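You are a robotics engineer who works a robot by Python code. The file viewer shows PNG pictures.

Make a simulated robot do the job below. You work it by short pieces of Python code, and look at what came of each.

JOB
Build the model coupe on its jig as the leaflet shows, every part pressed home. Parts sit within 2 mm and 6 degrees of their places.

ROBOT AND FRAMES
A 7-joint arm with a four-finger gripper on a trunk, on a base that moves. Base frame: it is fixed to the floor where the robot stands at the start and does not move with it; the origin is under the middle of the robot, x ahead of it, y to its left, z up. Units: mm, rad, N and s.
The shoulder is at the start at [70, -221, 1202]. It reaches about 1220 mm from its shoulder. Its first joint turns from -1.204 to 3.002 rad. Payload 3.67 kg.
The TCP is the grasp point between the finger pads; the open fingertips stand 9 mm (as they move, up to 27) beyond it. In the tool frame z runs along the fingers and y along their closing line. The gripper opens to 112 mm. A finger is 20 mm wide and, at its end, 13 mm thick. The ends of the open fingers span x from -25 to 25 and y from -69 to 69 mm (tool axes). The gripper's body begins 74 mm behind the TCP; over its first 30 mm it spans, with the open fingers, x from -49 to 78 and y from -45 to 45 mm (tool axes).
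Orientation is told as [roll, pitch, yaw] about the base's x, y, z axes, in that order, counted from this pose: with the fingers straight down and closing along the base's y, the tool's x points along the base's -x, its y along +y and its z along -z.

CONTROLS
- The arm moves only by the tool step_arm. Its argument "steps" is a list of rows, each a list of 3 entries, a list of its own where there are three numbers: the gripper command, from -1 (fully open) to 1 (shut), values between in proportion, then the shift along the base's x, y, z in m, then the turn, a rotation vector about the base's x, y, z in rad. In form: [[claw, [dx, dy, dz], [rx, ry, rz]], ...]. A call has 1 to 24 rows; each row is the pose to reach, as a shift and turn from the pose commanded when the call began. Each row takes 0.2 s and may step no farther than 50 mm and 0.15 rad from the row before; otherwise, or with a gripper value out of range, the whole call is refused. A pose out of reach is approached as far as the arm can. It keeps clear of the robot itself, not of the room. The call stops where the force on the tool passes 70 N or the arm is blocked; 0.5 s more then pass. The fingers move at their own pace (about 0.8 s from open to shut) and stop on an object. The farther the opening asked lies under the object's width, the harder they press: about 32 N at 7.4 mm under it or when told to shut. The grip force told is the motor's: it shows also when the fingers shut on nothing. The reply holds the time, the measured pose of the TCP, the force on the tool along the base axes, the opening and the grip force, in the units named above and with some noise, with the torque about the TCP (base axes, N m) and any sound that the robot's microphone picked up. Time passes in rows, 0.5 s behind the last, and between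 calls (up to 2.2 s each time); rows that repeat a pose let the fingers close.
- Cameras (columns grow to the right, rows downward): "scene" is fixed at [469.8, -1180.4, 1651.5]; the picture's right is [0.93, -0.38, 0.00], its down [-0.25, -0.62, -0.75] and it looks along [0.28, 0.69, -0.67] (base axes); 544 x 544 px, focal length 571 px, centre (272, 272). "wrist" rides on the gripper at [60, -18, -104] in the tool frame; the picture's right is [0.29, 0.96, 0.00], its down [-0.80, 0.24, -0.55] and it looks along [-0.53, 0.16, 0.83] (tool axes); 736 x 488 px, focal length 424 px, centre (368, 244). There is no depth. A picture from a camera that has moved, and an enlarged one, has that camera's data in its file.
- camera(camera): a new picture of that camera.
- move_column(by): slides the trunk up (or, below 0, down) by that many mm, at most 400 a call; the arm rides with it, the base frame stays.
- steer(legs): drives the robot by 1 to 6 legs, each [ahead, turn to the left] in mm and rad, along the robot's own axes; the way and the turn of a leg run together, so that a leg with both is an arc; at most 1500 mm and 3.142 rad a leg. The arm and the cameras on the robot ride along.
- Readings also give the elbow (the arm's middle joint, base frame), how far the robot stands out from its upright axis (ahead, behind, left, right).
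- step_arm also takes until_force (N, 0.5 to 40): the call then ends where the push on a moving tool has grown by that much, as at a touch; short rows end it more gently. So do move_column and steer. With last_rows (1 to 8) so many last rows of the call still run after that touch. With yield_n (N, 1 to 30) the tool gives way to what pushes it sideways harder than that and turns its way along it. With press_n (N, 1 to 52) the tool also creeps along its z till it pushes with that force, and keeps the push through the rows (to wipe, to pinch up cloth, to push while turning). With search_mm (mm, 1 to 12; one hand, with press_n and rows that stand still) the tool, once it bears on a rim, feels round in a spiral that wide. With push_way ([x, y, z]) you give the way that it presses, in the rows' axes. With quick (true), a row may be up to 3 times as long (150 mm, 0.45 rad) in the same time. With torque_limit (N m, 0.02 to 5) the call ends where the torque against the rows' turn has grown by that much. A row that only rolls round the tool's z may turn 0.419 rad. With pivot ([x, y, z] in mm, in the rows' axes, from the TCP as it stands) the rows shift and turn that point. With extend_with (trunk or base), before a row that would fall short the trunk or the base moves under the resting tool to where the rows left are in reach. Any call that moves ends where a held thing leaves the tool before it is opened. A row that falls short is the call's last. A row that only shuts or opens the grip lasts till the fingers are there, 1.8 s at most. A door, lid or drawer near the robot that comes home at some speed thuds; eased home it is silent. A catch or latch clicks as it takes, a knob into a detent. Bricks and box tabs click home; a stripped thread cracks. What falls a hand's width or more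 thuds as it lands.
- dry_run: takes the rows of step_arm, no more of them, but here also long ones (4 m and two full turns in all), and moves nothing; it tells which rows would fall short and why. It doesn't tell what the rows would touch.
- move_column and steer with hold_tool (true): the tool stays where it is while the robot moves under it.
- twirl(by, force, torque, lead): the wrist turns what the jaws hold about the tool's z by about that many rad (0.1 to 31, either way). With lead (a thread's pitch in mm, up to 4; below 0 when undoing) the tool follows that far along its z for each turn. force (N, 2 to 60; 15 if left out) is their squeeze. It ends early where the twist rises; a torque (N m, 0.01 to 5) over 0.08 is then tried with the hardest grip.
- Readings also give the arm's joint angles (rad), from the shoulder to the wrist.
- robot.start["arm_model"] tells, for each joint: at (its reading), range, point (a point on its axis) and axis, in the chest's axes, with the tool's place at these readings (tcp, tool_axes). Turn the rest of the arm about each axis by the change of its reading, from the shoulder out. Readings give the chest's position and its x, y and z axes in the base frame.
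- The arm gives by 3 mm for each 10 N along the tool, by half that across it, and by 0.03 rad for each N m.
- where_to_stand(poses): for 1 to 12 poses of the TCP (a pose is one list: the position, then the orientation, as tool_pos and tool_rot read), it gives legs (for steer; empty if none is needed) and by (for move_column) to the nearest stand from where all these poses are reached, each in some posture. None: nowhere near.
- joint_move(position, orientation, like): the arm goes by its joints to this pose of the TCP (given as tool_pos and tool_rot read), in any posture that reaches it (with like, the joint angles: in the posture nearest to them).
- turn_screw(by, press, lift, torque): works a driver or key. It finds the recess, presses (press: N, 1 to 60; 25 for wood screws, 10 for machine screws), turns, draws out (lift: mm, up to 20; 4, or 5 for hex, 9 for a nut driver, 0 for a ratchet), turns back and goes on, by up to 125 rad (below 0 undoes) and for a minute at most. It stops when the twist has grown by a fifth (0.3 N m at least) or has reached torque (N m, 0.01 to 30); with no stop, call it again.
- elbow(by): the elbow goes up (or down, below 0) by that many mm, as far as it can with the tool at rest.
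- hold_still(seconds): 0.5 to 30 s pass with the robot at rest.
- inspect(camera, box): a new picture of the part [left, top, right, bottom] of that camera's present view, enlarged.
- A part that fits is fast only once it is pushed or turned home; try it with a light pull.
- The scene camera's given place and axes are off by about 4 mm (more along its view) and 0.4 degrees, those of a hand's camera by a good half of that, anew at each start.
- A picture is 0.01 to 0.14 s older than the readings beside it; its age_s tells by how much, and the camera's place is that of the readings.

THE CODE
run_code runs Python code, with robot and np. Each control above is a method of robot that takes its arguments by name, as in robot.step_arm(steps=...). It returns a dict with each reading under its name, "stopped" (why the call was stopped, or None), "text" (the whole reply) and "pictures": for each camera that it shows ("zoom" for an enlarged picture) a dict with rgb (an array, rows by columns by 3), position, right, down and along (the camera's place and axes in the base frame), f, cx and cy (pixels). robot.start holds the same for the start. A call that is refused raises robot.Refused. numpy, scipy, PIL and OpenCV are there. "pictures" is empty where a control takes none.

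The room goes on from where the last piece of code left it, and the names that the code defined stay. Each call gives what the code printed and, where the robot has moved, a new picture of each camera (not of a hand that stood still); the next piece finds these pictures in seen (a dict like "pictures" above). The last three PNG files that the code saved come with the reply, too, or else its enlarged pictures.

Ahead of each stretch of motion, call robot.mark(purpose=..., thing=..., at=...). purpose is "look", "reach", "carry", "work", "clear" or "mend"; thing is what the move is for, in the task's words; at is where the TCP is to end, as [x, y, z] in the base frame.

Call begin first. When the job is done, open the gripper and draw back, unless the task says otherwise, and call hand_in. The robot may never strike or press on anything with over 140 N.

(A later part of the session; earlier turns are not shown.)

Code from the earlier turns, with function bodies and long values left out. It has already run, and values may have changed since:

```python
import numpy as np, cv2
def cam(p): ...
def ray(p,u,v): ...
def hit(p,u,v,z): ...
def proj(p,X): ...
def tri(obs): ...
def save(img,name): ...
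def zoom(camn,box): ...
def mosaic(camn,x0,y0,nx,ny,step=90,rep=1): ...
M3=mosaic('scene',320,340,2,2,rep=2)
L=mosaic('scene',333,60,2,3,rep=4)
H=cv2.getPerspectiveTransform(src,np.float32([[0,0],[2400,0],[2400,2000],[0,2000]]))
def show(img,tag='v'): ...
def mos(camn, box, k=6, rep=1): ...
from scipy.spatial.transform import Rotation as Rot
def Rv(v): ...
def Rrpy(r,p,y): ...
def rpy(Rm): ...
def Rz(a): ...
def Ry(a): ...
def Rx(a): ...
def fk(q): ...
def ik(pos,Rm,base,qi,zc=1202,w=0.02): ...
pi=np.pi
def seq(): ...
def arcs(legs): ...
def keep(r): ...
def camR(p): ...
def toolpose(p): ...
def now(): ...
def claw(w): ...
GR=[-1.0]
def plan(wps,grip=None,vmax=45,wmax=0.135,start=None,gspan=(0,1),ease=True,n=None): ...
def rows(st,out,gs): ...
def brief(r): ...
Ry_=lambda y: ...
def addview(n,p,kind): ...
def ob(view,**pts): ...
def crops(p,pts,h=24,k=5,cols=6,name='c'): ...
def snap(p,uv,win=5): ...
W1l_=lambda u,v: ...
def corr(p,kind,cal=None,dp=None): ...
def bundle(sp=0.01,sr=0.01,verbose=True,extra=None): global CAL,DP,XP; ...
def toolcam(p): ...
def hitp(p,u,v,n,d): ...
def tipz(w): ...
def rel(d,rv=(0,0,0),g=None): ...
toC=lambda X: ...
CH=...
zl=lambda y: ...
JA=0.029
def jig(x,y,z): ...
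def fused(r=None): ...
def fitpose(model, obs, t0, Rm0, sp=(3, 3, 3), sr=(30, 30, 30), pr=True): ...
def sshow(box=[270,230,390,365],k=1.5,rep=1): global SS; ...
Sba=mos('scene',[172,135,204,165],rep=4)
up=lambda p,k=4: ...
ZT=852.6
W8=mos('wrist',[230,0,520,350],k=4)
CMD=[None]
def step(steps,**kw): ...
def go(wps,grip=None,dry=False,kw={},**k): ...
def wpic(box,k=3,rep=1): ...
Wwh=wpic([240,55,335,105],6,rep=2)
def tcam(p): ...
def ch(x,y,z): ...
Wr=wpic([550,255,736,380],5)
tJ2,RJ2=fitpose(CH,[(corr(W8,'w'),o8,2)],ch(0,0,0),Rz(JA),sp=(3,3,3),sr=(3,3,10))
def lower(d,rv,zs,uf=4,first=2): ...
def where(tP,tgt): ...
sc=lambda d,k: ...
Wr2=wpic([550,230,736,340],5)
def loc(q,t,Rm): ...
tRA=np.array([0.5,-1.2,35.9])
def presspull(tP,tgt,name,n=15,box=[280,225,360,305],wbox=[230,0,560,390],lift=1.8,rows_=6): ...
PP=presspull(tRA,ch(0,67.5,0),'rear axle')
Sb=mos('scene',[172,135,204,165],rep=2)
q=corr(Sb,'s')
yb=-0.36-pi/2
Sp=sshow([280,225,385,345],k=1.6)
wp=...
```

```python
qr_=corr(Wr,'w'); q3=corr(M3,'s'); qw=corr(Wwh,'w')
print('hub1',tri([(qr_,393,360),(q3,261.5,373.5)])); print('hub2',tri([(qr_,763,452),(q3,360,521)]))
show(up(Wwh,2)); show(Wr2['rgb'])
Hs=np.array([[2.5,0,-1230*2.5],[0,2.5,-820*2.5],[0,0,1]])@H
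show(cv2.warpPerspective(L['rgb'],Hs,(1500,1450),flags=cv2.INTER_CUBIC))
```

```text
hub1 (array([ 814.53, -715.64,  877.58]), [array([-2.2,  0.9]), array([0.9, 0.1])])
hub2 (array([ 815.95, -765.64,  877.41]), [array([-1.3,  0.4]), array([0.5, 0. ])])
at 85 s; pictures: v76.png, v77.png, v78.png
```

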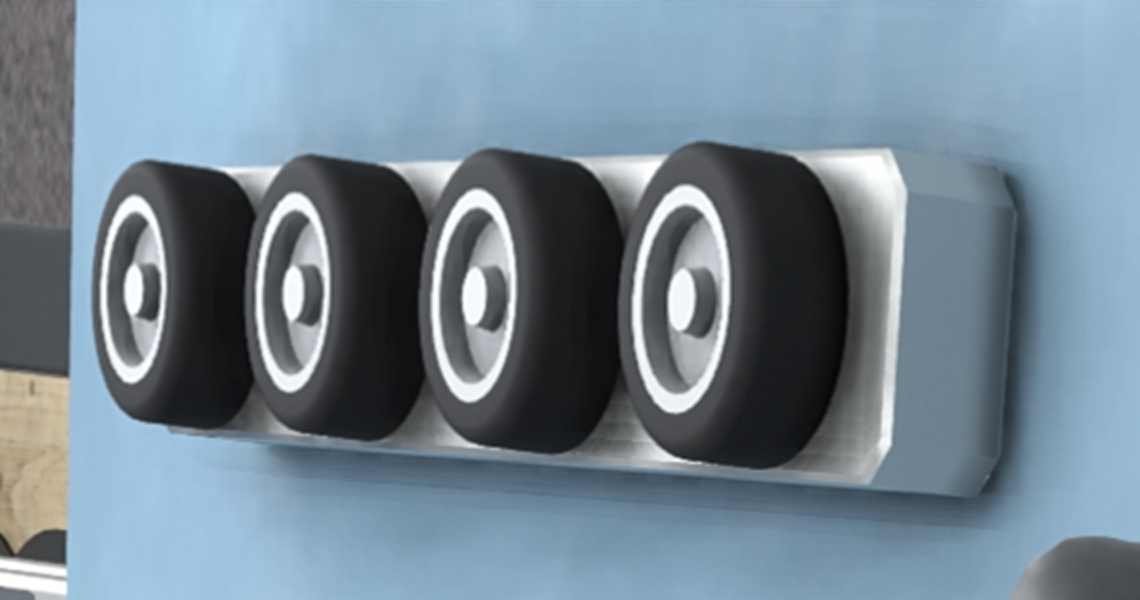

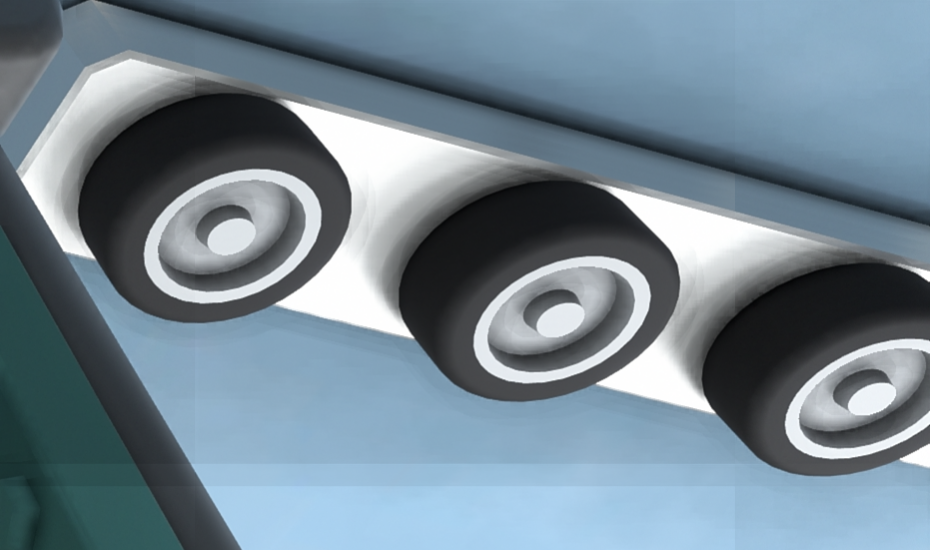

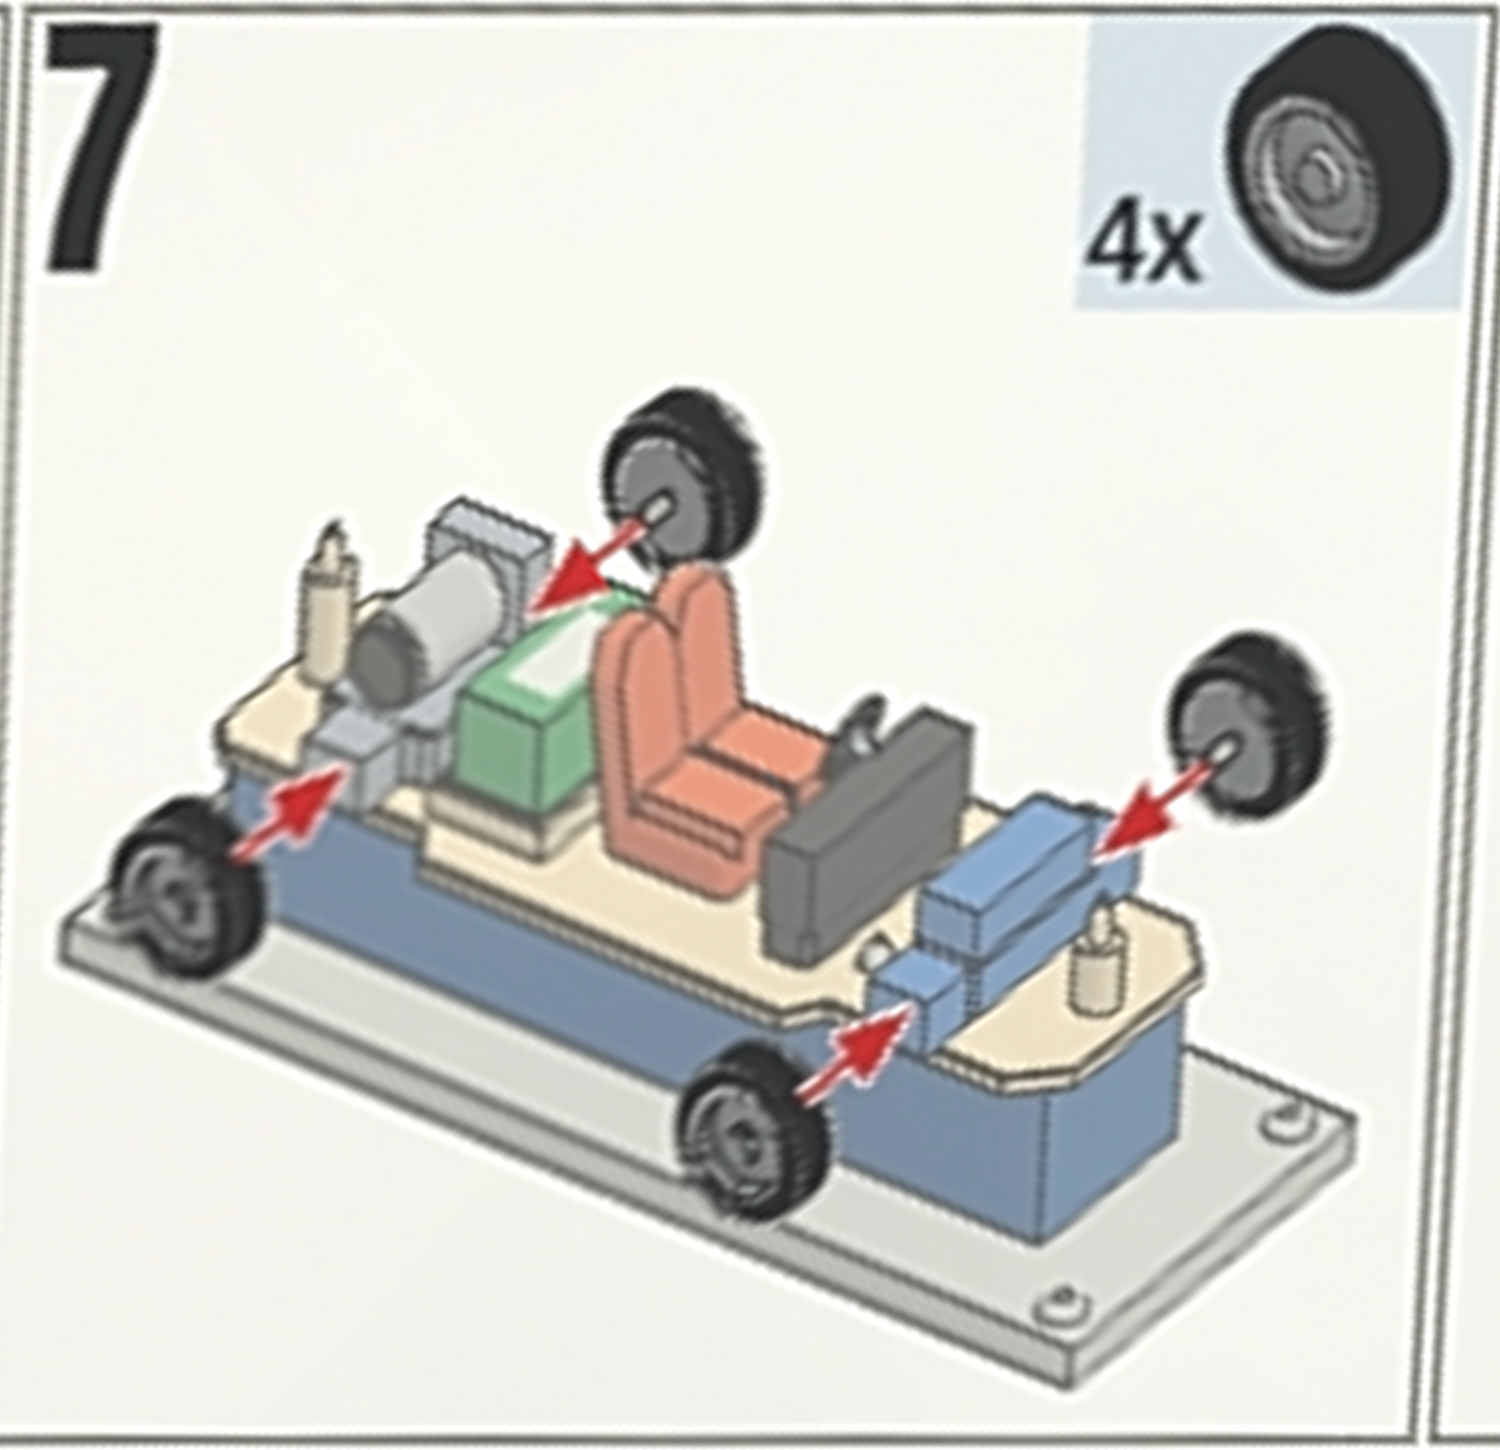

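```python
robot.mark(purpose='reach',thing='battery',at=[777,204,890])
r=keep(robot.steer(legs=[[-95,0]])); brief(r); print(r['robot x, y, heading']); CMD[0]=None
wp=[([785,-150,995],Ry_(-1.68)),([780,140,965],Ry_(yb)),([777,204,932],Ry_(yb))]
r=go(wp+[([777,204,890],Ry_(yb))],dry=True)
if 'every row' in r['text']:
    r=go(wp,grip=claw(60))
    Wb=wpic([270,20,520,250],5); show(Wb['rgb'])
```

```text
stopped: None | t 86.9 pos [770.9, -425.8, 989.6] rot [-0.003, 0.002, -1.542] F [-0.4, 0.8, 0.1] T [-0.01, -0.02, 0.0] w 55.6 g 0.0 q [2.808, 0.88, -0.827, 2.08, 2.131, 0.305, -1.496] elbow [607.5, -413.5, 1661.2]
[278.6, 168.5, 0.223]
17 rows: every row is in reach
  stopped: None | t 90.9 pos [778.2, 204.1, 930.8] rot [0.0, 0.001, -1.931] F [0.5, 0.4, 0.2] T [-0.03, 0.01, -0.01] w 59.5 g 0.0 q [2.19, -0.321, 0.161, 2.241, 2.606, -0.101, -0.098] elbow [769.9, 228.2, 1631.6]
  >> joints allow a turn about the tool's z of: [3.316, -0.349]
  true [778.2  204.6  930.78] [    0.      1.7 -1931.6] mrad; err [ 1.2   0.6  -1.22] [ 1.58 -0.6  -0.79]
at 91 s; pictures: scene, wrist, v79.png
```

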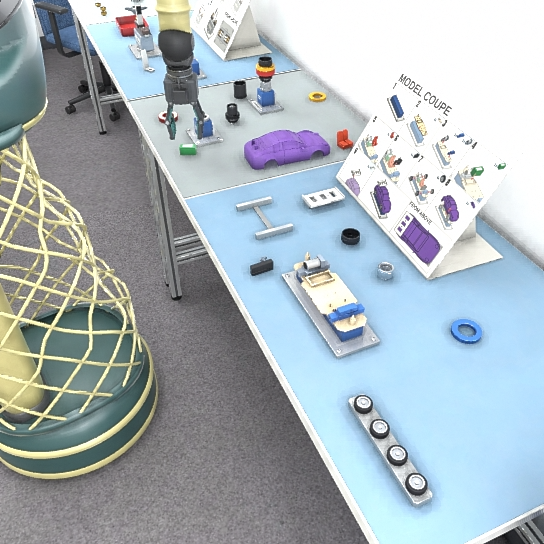

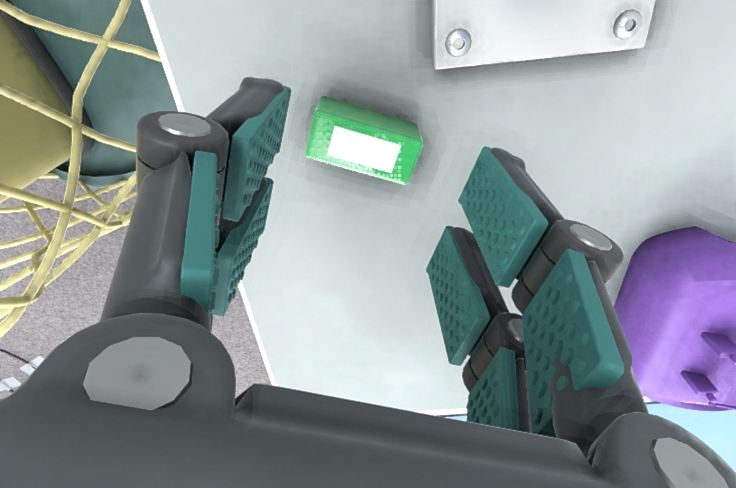

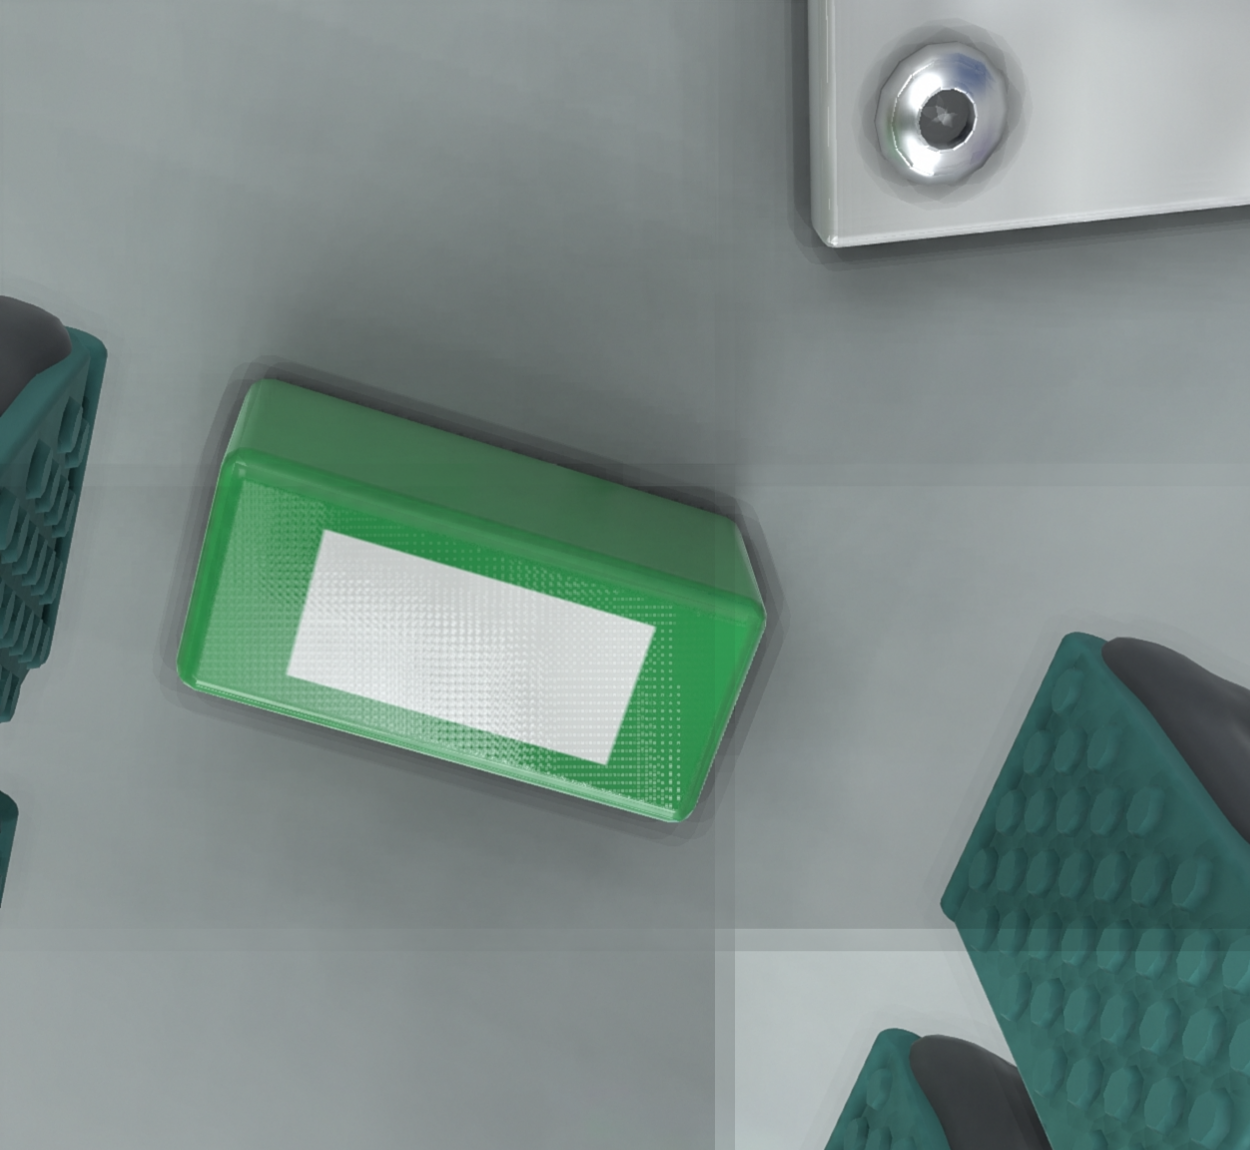

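```python
qb=corr(Wb,'w'); qs=corr(Sba,'s')
Lb=[tri([(qb,*a),(qs,b[0]/4,b[1]/4)]) for a,b in (((324,530),(261,230)),((656,628),(496,229)),((606,765),(490,282)),((287,674),(252,286)))]
for x in Lb: print(x)
Lp=np.array([x[0] for x in Lb]); hb=Lp[:,2].mean(); 
Lp=np.array([hit(qb,*a,hb) for a in ((324,530),(656,628),(606,765),(287,674))]); cb=Lp.mean(0); ab=np.arctan2(*(Lp[1]+Lp[2]-Lp[0]-Lp[3])[1::-1]); print(cb,ab,hb-ZT,np.linalg.norm(Lp[1]-Lp[0]),np.linalg.norm(Lp[2]-Lp[1]))
lb=loc(qb,np.r_[cb[:2],ZT],Rz(ab)); print([hit(lb,*uv,hb-ZT-1).round(1).tolist() for uv in ((228,445),(770,600),(690,828),(173,682))],[hit(lb,*uv,1).round(1).tolist() for uv in ((255,375),(738,520))])
```

```text
(array([767.2 , 216.46, 876.12]), [array([-3.2, -0.4]), array([ 0.5, -0. ])])
(array([792.12, 206.89, 875.92]), [array([-3. , -0.4]), array([ 0.5, -0.1])])
(array([787.97, 195.58, 875.84]), [array([-0.5, -0.1]), array([ 0.1, -0. ])])
(array([762.98, 205.09, 875.75]), [array([-2.7, -0.4]), array([ 0.5, -0. ])])
[777.75 205.97 875.91] -0.3650077299840468 23.30645092258942 26.689584750521398 12.050604830072873
[[-21.8, 9.8, 22.3], [21.3, 10.4, 22.3], [21.9, -9.7, 22.3], [-21.8, -9.7, 22.3]] [[-21.7, 9.6, 1.0], [21.1, 9.9, 1.0]]
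at 91 s; pictures: none, as the robot has not moved
```

```python
BT={k:np.array(v,float) for k,v in dict(l1=[-13.35,6.03,23.3],l2=[13.35,6.03,23.3],l3=[13.35,-6.03,23.3],l4=[-13.35,-6.03,23.3]).items()}
def grasp(tgt,Rg,wpre,wfin,pre=[],vmax=16,gain=0.7):
    go(pre+[(tgt,Rg)],grip=claw(wpre),vmax=vmax)
    p,Rm=fused(); d=(np.array(tgt)-p)*gain; rv=Rot.from_matrix(Rg@Rm.T).as_rotvec()*0.5
    r=step([rel(d,rv,g=claw(wfin+3)),rel(d,rv,g=claw(max(0,wfin-3))),rel(d,rv,g=claw(max(0,wfin-10))),rel(d,rv,g=claw(max(0,wfin-10)))])
    p,Rm=fused(); print('  grasp at',p,rpy(Rm)*1000); return p,Rm
pg,Rg=grasp([777.7,205.9,888.5],Ry_(ab-pi/2),53,43.5)
Wb3=wpic([270,40,520,300],4); show(Wb3['rgb'])
```

```text
stopped: None | t 91.9 pos [778.8, 204.8, 887.9] rot [-0.001, -0.001, -1.931] F [0.6, 0.1, -0.3] T [-0.02, 0.0, -0.02] w 53.0 g 0.0 q [2.096, -0.372, 0.113, 2.19, 2.56, -0.155, -0.03] elbow [778.1, 253.3, 1589.5]
  >> joints allow a turn about the tool's z of: [3.316, -0.175]
  true [778.46 205.88 887.3 ] [   -2.3     0.7 -1932.7] mrad; err [ 0.76 -0.02 -1.2 ] [1.47 1.88 3.09]
  stopped: None | t 93.0 pos [778.5, 203.6, 890.1] rot [-0.001, 0.001, -1.931] F [-0.4, 0.2, 0.5] T [0.01, 0.03, 0.01] w 44.2 g 30.0 q [2.098, -0.372, 0.113, 2.19, 2.559, -0.155, -0.03] elbow [778.9, 250.5, 1588.2]
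  >> mean force: [-0.19, -0.02, 0.61]
  >> joints allow a turn about the tool's z of: [3.316, -0.175]
  grasp at [778.29 204.78 889.8 ] [   -0.55     1.38 -1931.47]
at 93 s; pictures: scene, wrist, v80.png
```

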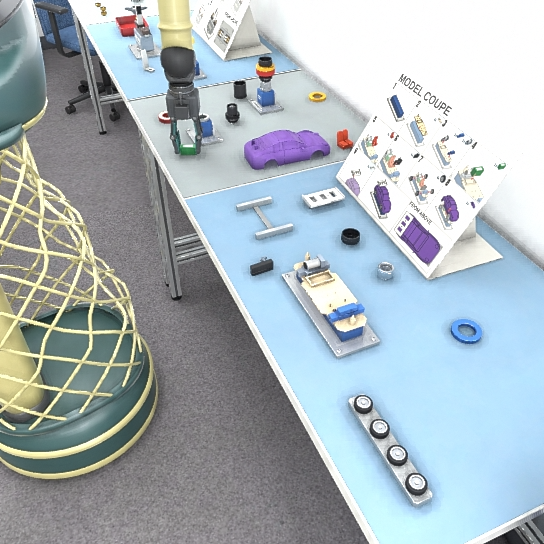

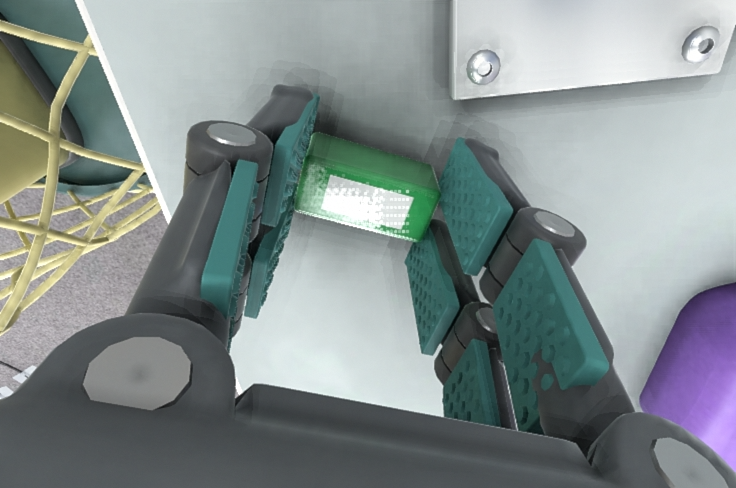

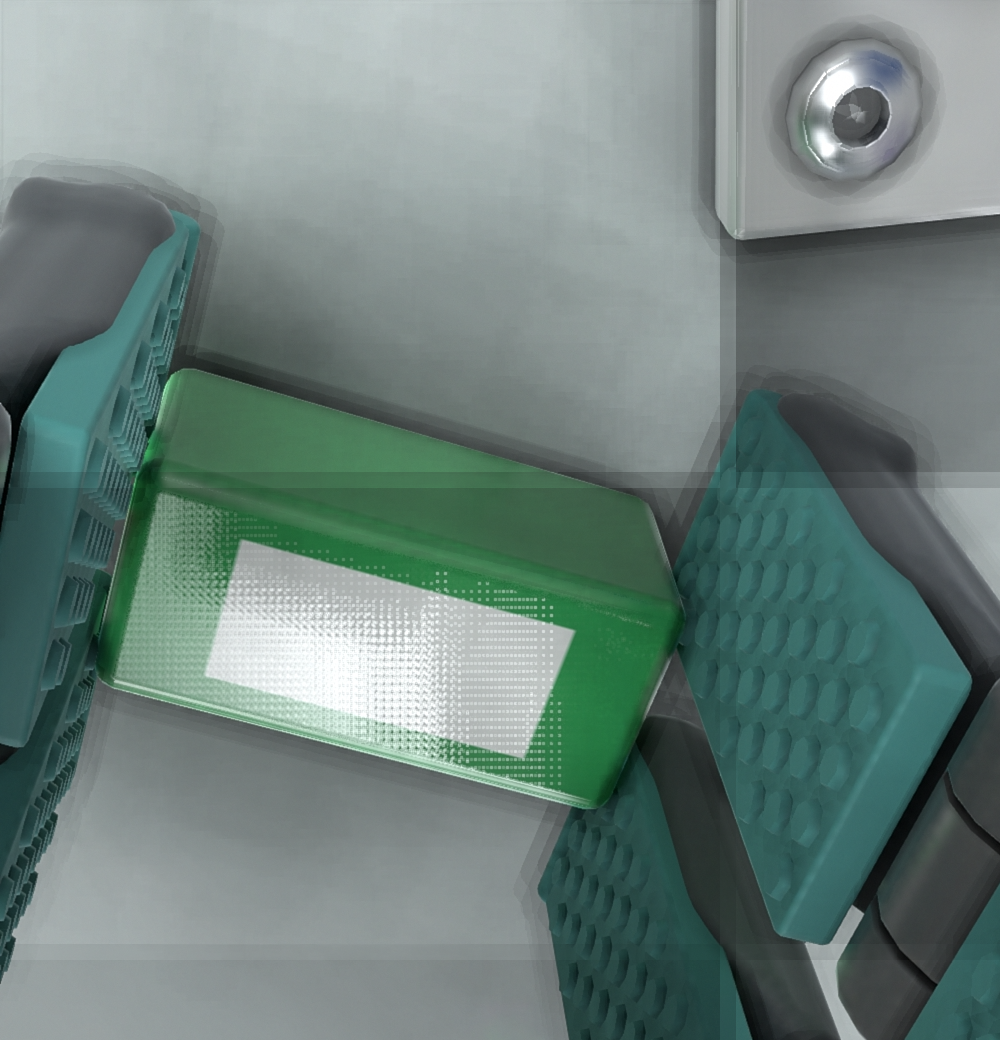

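```python
RBt0=Ry_(-pi/2).T
tB,RBt=fitpose(BT,[(toolcam(Wb3),dict(l1=(241,540),l2=(576,631),l3=(523,759),l4=(205,674)),2)],np.array([0,0,36.8]),RBt0,sp=(3,3,.7),sr=(3,3,20)); print(tB)
Rp=Ry_(-pi/2+JA); tBT=np.array([tB[0],0,36.8])
off=-(Rp@tBT)
wp=[([779,200,935],Ry_(yb)),([800,80,985],Ry_(yb+0.1)),([850,-280,1000],Ry_(-1.58)),(ch(0,38,45)+off,Rp),(ch(0,37.25,11.5)+off,Rp)]
r=go(wp,dry=True)
if 'every row' in r['text']:
    robot.mark(purpose='carry',thing='battery',at=[*map(float,ch(0,37.25,0)+off)])
    r=go(wp,vmax=44)
    Wp=wpic([230,0,560,390],3); show(Wp['rgb']); Sp=sshow([285,235,365,315],k=2.5,rep=2)
```

```text
d [-0.08  0.74  0.1  -0.02  0.04  3.53] sd [0.27 0.13 0.48 2.97 2.98 5.81] res [ 0.2 -0.3 -0.3  0.3  0.5 -0.3 -0.4  0.3]
[-0.08  0.74 36.9 ]
21 rows: every row is in reach
  stopped: None | t 98.0 pos [868.0, -443.8, 942.9] rot [-0.001, 0.004, -1.546] F [0.6, 0.3, -0.8] T [-0.01, -0.02, 0.0] w 44.2 g 30.6 q [2.655, 1.005, -0.576, 1.873, 2.084, 0.443, -1.424] elbow [641.9, -441.4, 1593.3]
  >> joints allow a turn about the tool's z of: [5.061, -1.745]
  true [ 867.65 -443.    942.69] [   -1.3     2.7 -1546.3] mrad; err [ 1.56 -1.82 -0.21] [ 2.66  1.33 -4.46]
at 98 s; pictures: scene, wrist, v81.png, v82.png
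```

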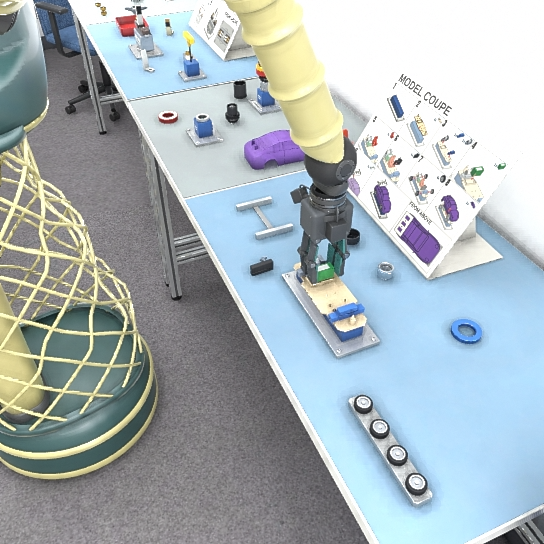

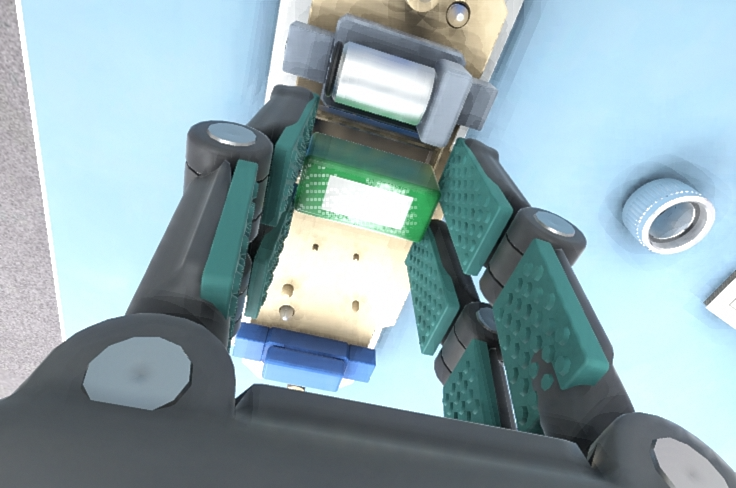

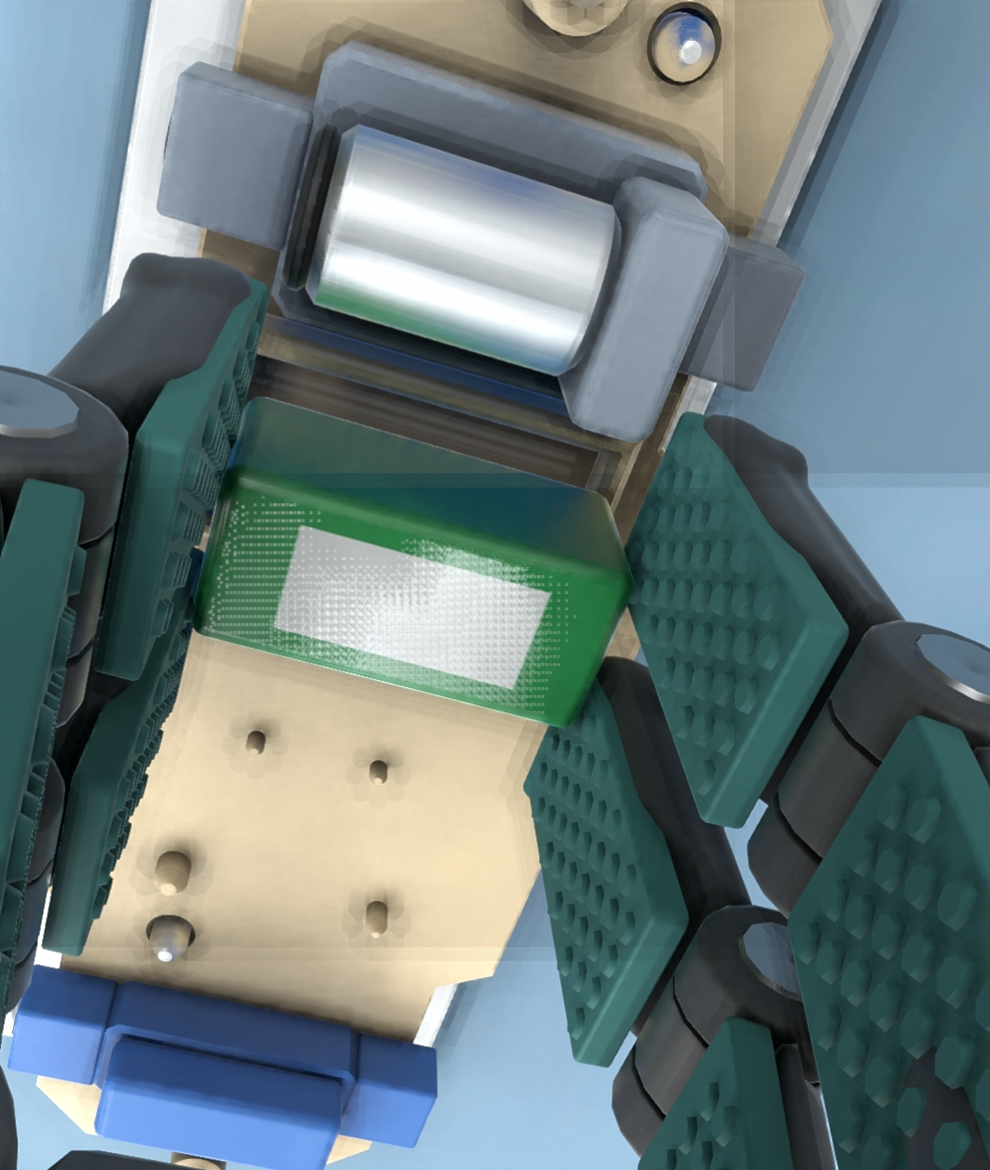

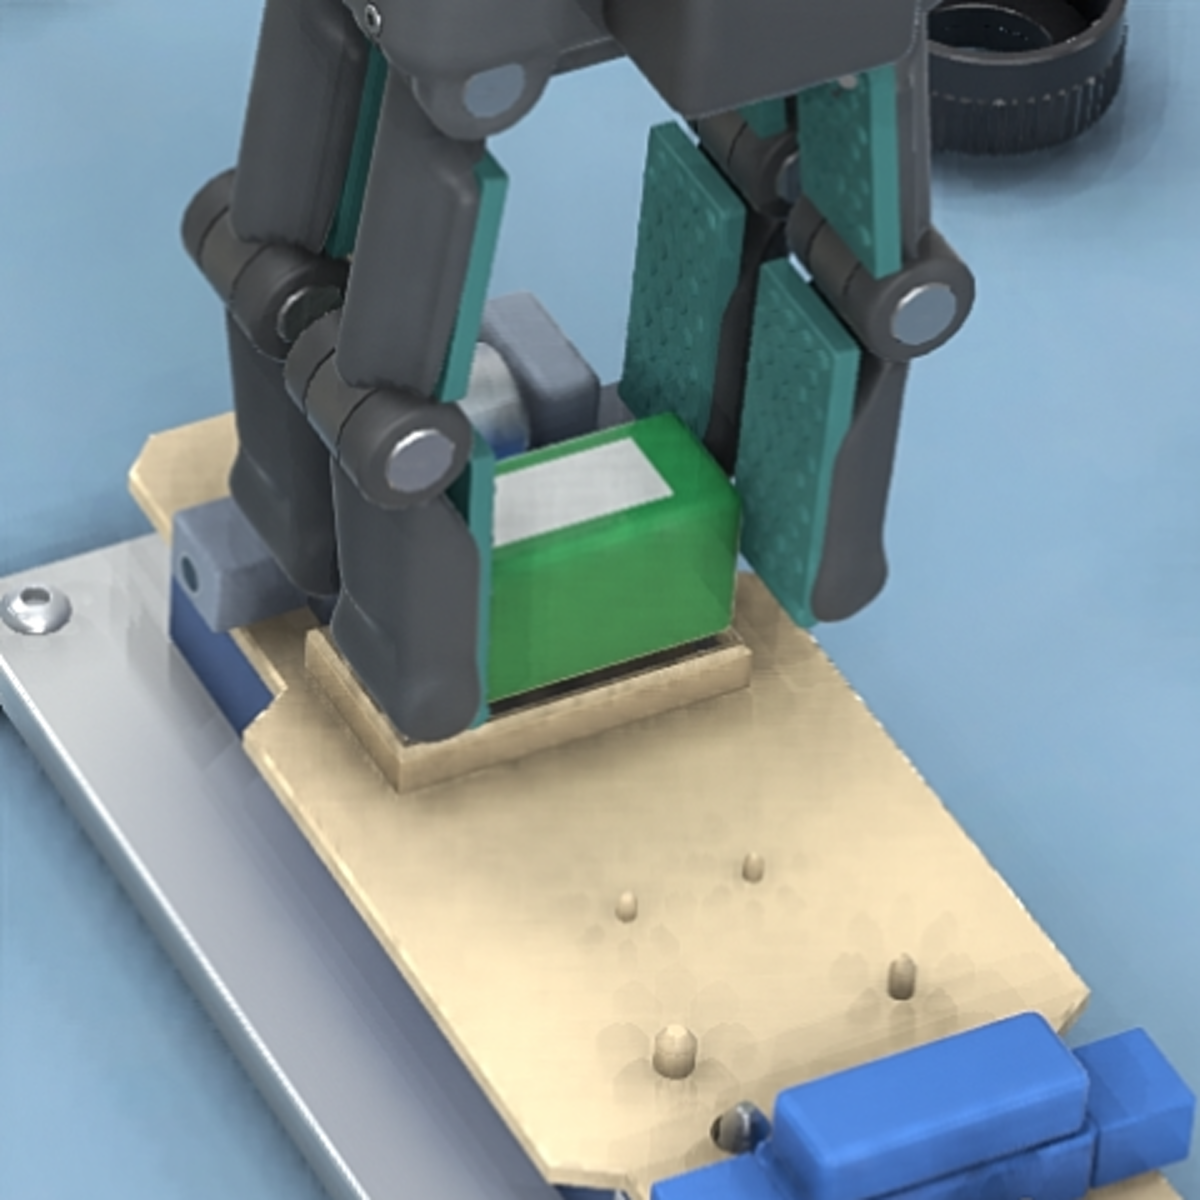

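```python
CH.update({k:np.array(v,float) for k,v in dict(holeR=[15.4,90.4,0],r1=[-29.8,94.5,0],r4=[29.8,94.5,0],r2=[-23.7,100.4,0],r3=[23.7,100.4,0]).items()})
def chfit(views,sz=1):
    p,Rm=fused(); t0=Rm.T@(ch(0,0,0)-p); Rr0=Rm.T@Rz(JA)
    return fitpose(CH,[(toolcam(W),o,2) for W,o in views],t0,Rr0,sp=(5,5,sz) if abs(Rm[2,2])>.9 else (3,3,3),sr=(3,3,10) if abs(Rm[2,2])>.9 else (5,5,5))
p,Rm=fused()
tK,RK=chfit([(Wp,dict(seatR=(254,748),seatL=(378,779),dashR=(169,886),dashL=(376,932),holeF=(170,935),n4=(492,976),n3=(434,987),holeR=(684,43),r4=(828,39)))])
print('wrist: part in chassis',RK.T@(tB-tK)-[0,37.25,0],Rot.from_matrix(RK.T@RBt).as_rotvec()*1000)
print('arm: ',Rz(-JA)@(p+Rm@tBT-ch(0,37.25,0)))
qs=corr(Sp,'s')
tJ,RJ=fitpose(CH,[(qs,sc(dict(n6=(244,733),trayFR=(399,757),trayFL=(752,650),trayRR=(306,634),seatR=(627,895),seatL=(754,855),dashL=(904,958),dashR=(676,1031),n4=(1089,989),n2=(551,1167)),2.5),1)],ch(0,0,0),Rz(JA),sp=(3,3,.1),sr=(1,1,10))
t1,R1=fitpose(BT,[(qs,sc(dict(l2=(630,436),l3=(674,493)),2.5),1)],p+Rm@tBT,Rm@RBt,sp=(3,3,.4),sr=(2,2,3)); print('scene',RJ.T@(t1-tJ)-[0,37.25,0])
```

```text
d [ 0.68  0.67 -0.72 -0.27 -1.21 -2.5 ] sd [0.15 0.11 0.27 2.88 2.9  1.73] res [-0.   0.8 -0.3 -0.1 -0.2  1.  -0.2  0.6  0.5 -2.7 -0.5 -0.4  0.8 -0.3  0.5 -1.3 -0.4  1.2]
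wrist: part in chassis [ 1.63 -2.46 10.51] [  3.95   1.51 -10.49]
arm:  [ 1.46 -1.77 11.29]
d [ 0.73  1.03  0.01 -0.15 -0.22  3.03] sd [0.13 0.18 0.1  0.99 1.   2.99] res [ 0.3 -1.4  0.4  1.  -1.4  0.5  0.1 -1.5  0.2  1.  -0.3  0.9  0.2  0.4  0.7  0.6 -0.8 -0.4  0.3 -1.4]
d [ 0.3  -0.7  -0.01  0.01  0.01  0.03] sd [0.34 0.51 0.4  2.   2.   2.99] res [ 0.1  0.  -0.1 -0.1]
scene [ 1.09 -3.49 11.29]
at 98 s; pictures: none, as the robot has not moved
```

```python
r=lower([-1.4,2.5],[-0.003,-0.001,0.009],[0.7,2,3.5,5,6.5,8,9.5,11,12.5,14],uf=5)
where(tBT,ch(0,37.25,0)); Sp=sshow([285,235,365,315],k=2)
```

```text
stopped: stopped in row 5: the force on the tool changed by as much as was asked; the commanded pose now lies on the row's line, as far along as the tool got | t 99.6 pos [866.2, -441.3, 938.5] rot [-0.001, 0.003, -1.538] F [-0.1, -0.1, -1.0] T [0.04, 0.0, -0.01] w 44.2 g 29.9 q [2.639, 1.014, -0.571, 1.861, 2.096, 0.436, -1.452] elbow [643.3, -442.7, 1591.3]
  >> joints allow a turn about the tool's z of: [5.061, -1.745]
  >> stopped in row 5: the force on the tool changed by as much as was asked; the commanded pose now lies on the row's line, as far along as the tool got
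  part vs place [-0.36  0.07  5.88] tool rot [   -0.77     3.46 -1538.63]
at 100 s; pictures: scene, wrist, v83.png
```

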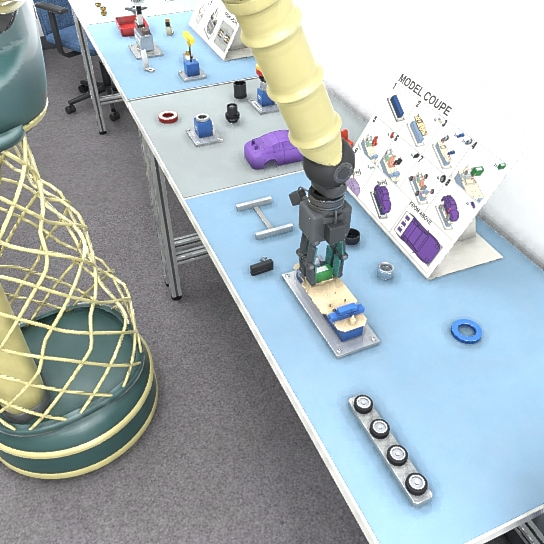

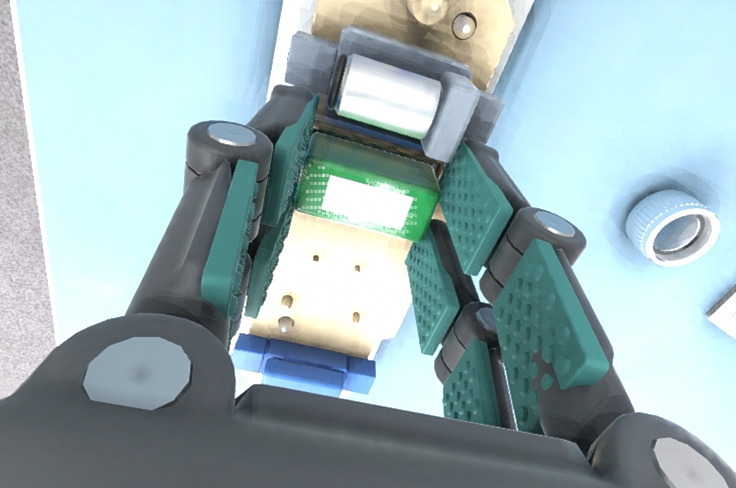

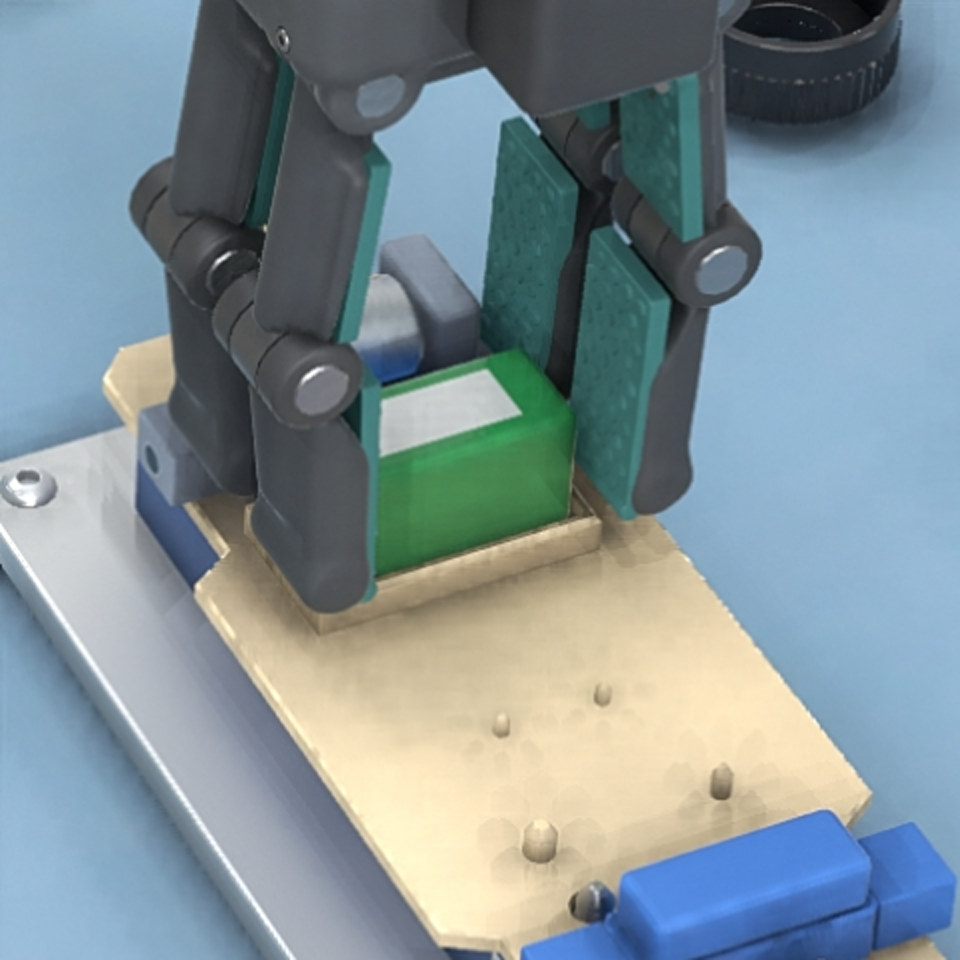

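```python
Wp=wpic([230,0,560,390],3); show(Wp['rgb'])
Wz=wpic([300,100,470,200],6,rep=2); show(Wz['rgb'])
Sp=mos('scene',[295,255,345,295],rep=3); show(up(Sp,4))
```

```text
at 100 s; pictures: v84.png, v85.png, v86.png
```

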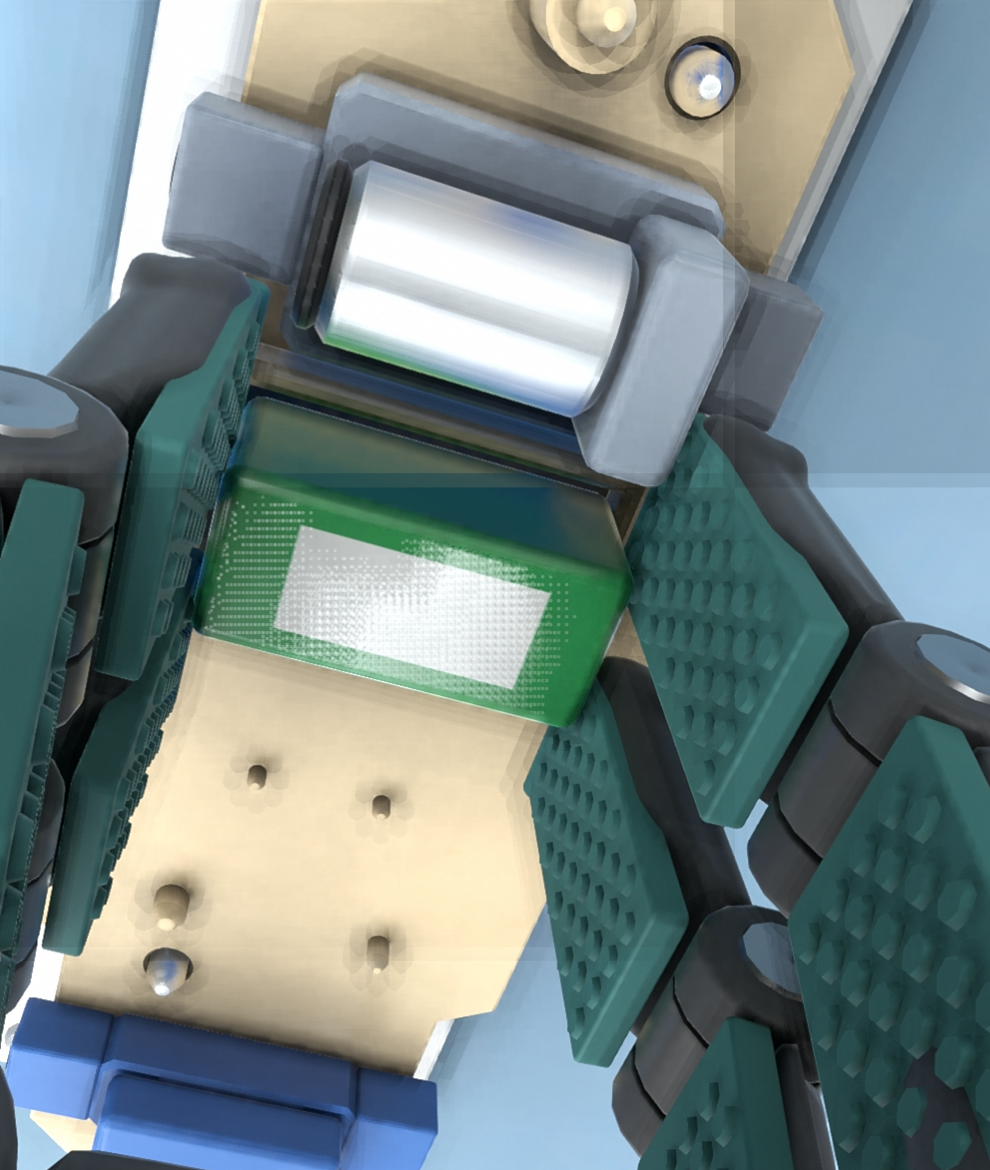

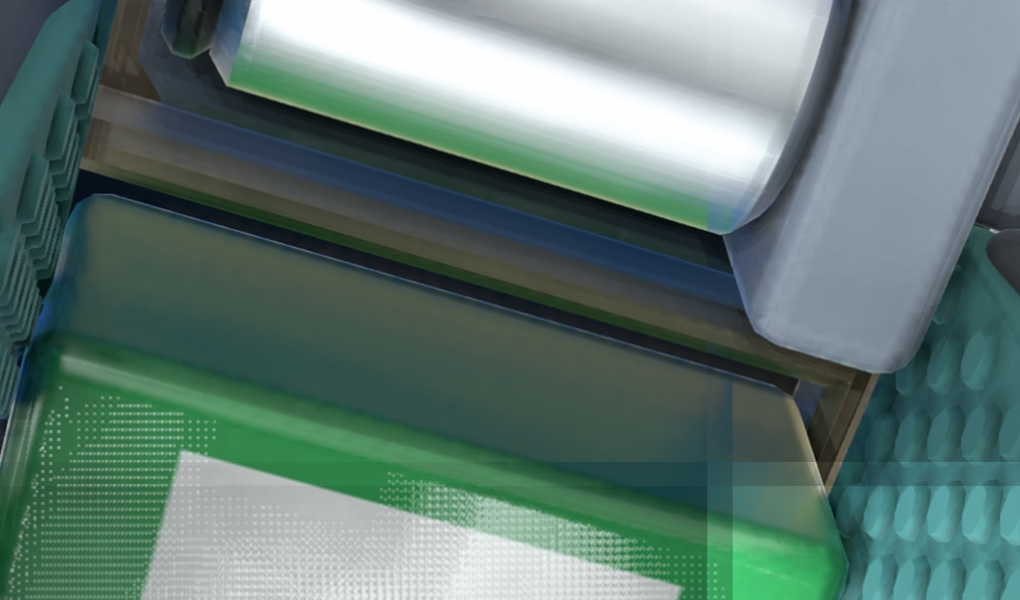

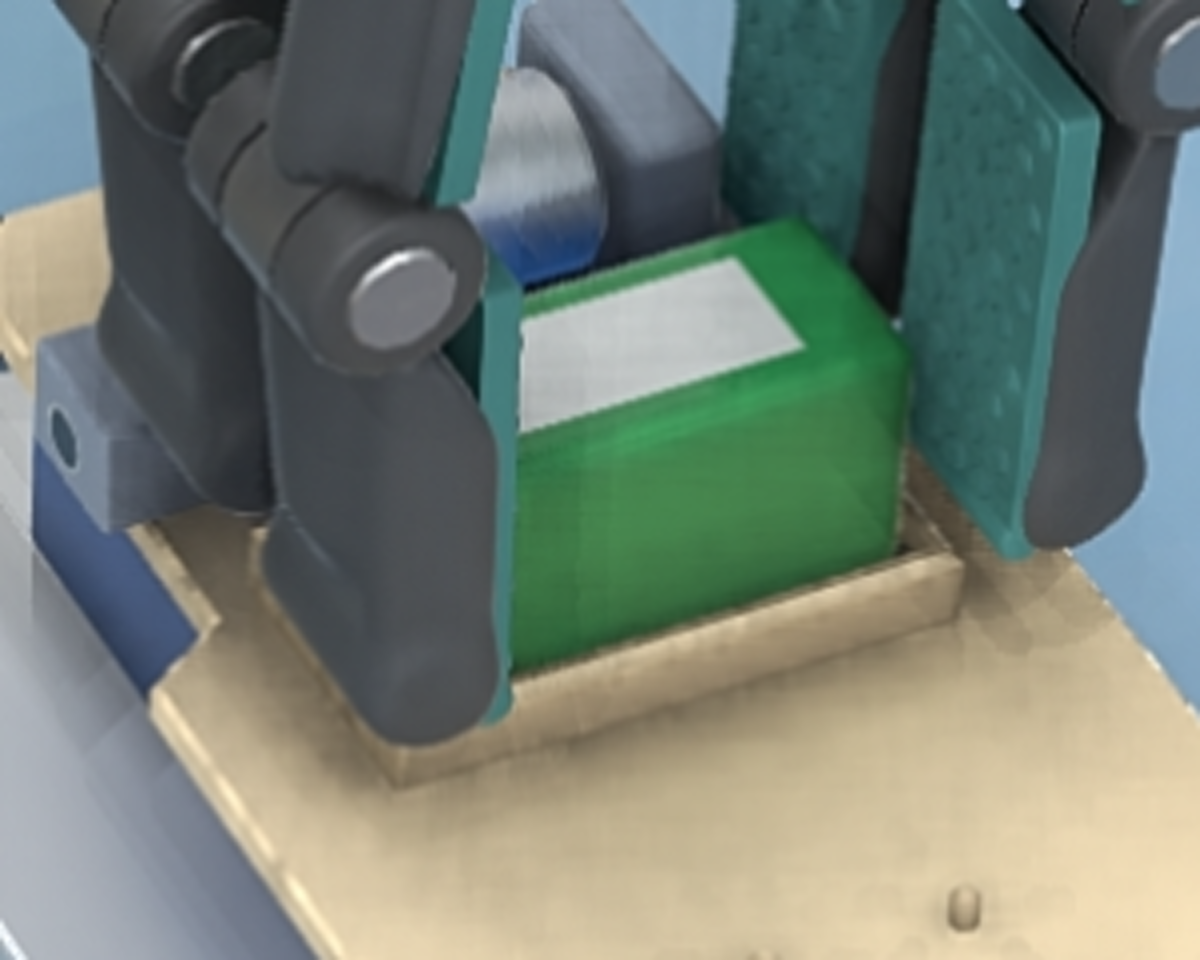

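```python
tK,RK=chfit([(Wp,dict(seatR=(256,784),seatL=(381,814),dashR=(167,921),dashL=(378,968),holeF=(168,968),n4=(493,1013),n3=(436,1021),holeR=(703,77),r4=(851,75)))])
print('wrist: part in chassis',RK.T@(tB-tK)-[0,37.25,0],Rot.from_matrix(RK.T@RBt).as_rotvec()*1000)
qs=corr(Sp,'s'); p,Rm=fused()
tJ,RJ=fitpose(CH,[(qs,sc(dict(n6=(153,696),trayFL=(961,566),trayRR=(254,533),seatL=(965,893)),4),1)],ch(0,0,0),Rz(JA),sp=(3,3,.1),sr=(1,1,3))
t1,R1=fitpose(BT,[(qs,sc(dict(l2=(736,257),l3=(806,347)),4),1)],p+Rm@tBT,Rm@RBt,sp=(3,3,.5),sr=(2,2,3)); print('scene',RJ.T@(t1-tJ)-[0,37.25,0])
l8=loc(corr(W8,'w'),tJ2,RJ2); print('tray inner',[hit(l8,*uv,5.3).round(1).tolist() for uv in ((428,148),(886,294),(805,502),(376,372))],[hit(l8,*uv,6.4).round(1).tolist() for uv in ((419,133),(905,288),(812,518),(362,383))])
```

```text
d [ 0.49  0.41 -0.65 -0.37 -1.18 -1.23] sd [0.15 0.11 0.26 2.88 2.88 1.74] res [-0.3  0.4 -0.2  0.4 -0.1  1.  -0.4  0.6  0.3 -2.4  0.2 -1.3  0.5  0.2  0.8 -1.2 -0.7  1.1]
wrist: part in chassis [ 0.02 -0.42  5.17] [ 4.68  1.13 -1.6 ]
d [ 0.6   0.46 -0.   -0.12 -0.13  0.88] sd [0.21 0.26 0.1  1.   1.   2.79] res [ 0.2 -1.2 -0.3  0.3 -0.4 -0.2  0.5  1. ]
d [ 0.74 -0.39 -0.   -0.    0.01  0.01] sd [0.38 0.59 0.49 2.   2.   2.99] res [ 0.  -0.1 -0.   0.1]
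scene [-0.21 -0.79  5.88]
tray inner [[-22.4, 47.3, 5.3], [22.6, 47.6, 5.3], [22.6, 26.5, 5.3], [-22.4, 26.6, 5.3]] [[-23.5, 48.4, 6.4], [23.9, 48.8, 6.4], [23.6, 25.5, 6.4], [-23.4, 25.5, 6.4]]
at 100 s; pictures: none, as the robot has not moved
```

```python
robot.mark(purpose='work',thing='battery',at=[*map(float,ch(0,37.25,36.8))])
r=step([rel([0.1,0.6,0],[-0.003,0,0.001])]+[rel([0.1,0.6,-z],[-0.003,0,0.001]) for z in (1.5,3,4.5,6,7.5,9,10.5)],until_force=10)
where(tBT,ch(0,37.25,0)); Sp=mos('scene',[295,255,345,295],rep=2); show(up(Sp,3))
```

```text
stopped: stopped in row 6: the force on the tool changed by as much as was asked; the commanded pose now lies on the row's line, as far along as the tool got | t 101.3 pos [866.5, -441.4, 935.3] rot [0.001, -0.003, -1.532] F [0.0, 1.5, -0.3] T [0.0, 0.04, 0.0] w 44.2 g 30.9 q [2.628, 1.012, -0.569, 1.861, 2.082, 0.428, -1.445] elbow [648.9, -439.8, 1588.7]
  >> joints allow a turn about the tool's z of: [5.061, -1.745]
  >> stopped in row 6: the force on the tool changed by as much as was asked; the commanded pose now lies on the row's line, as far along as the tool got
  part vs place [-0.2  -0.51  3.54] tool rot [    1.87    -3.48 -1531.84]
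at 101 s; pictures: scene, wrist, v87.png
```

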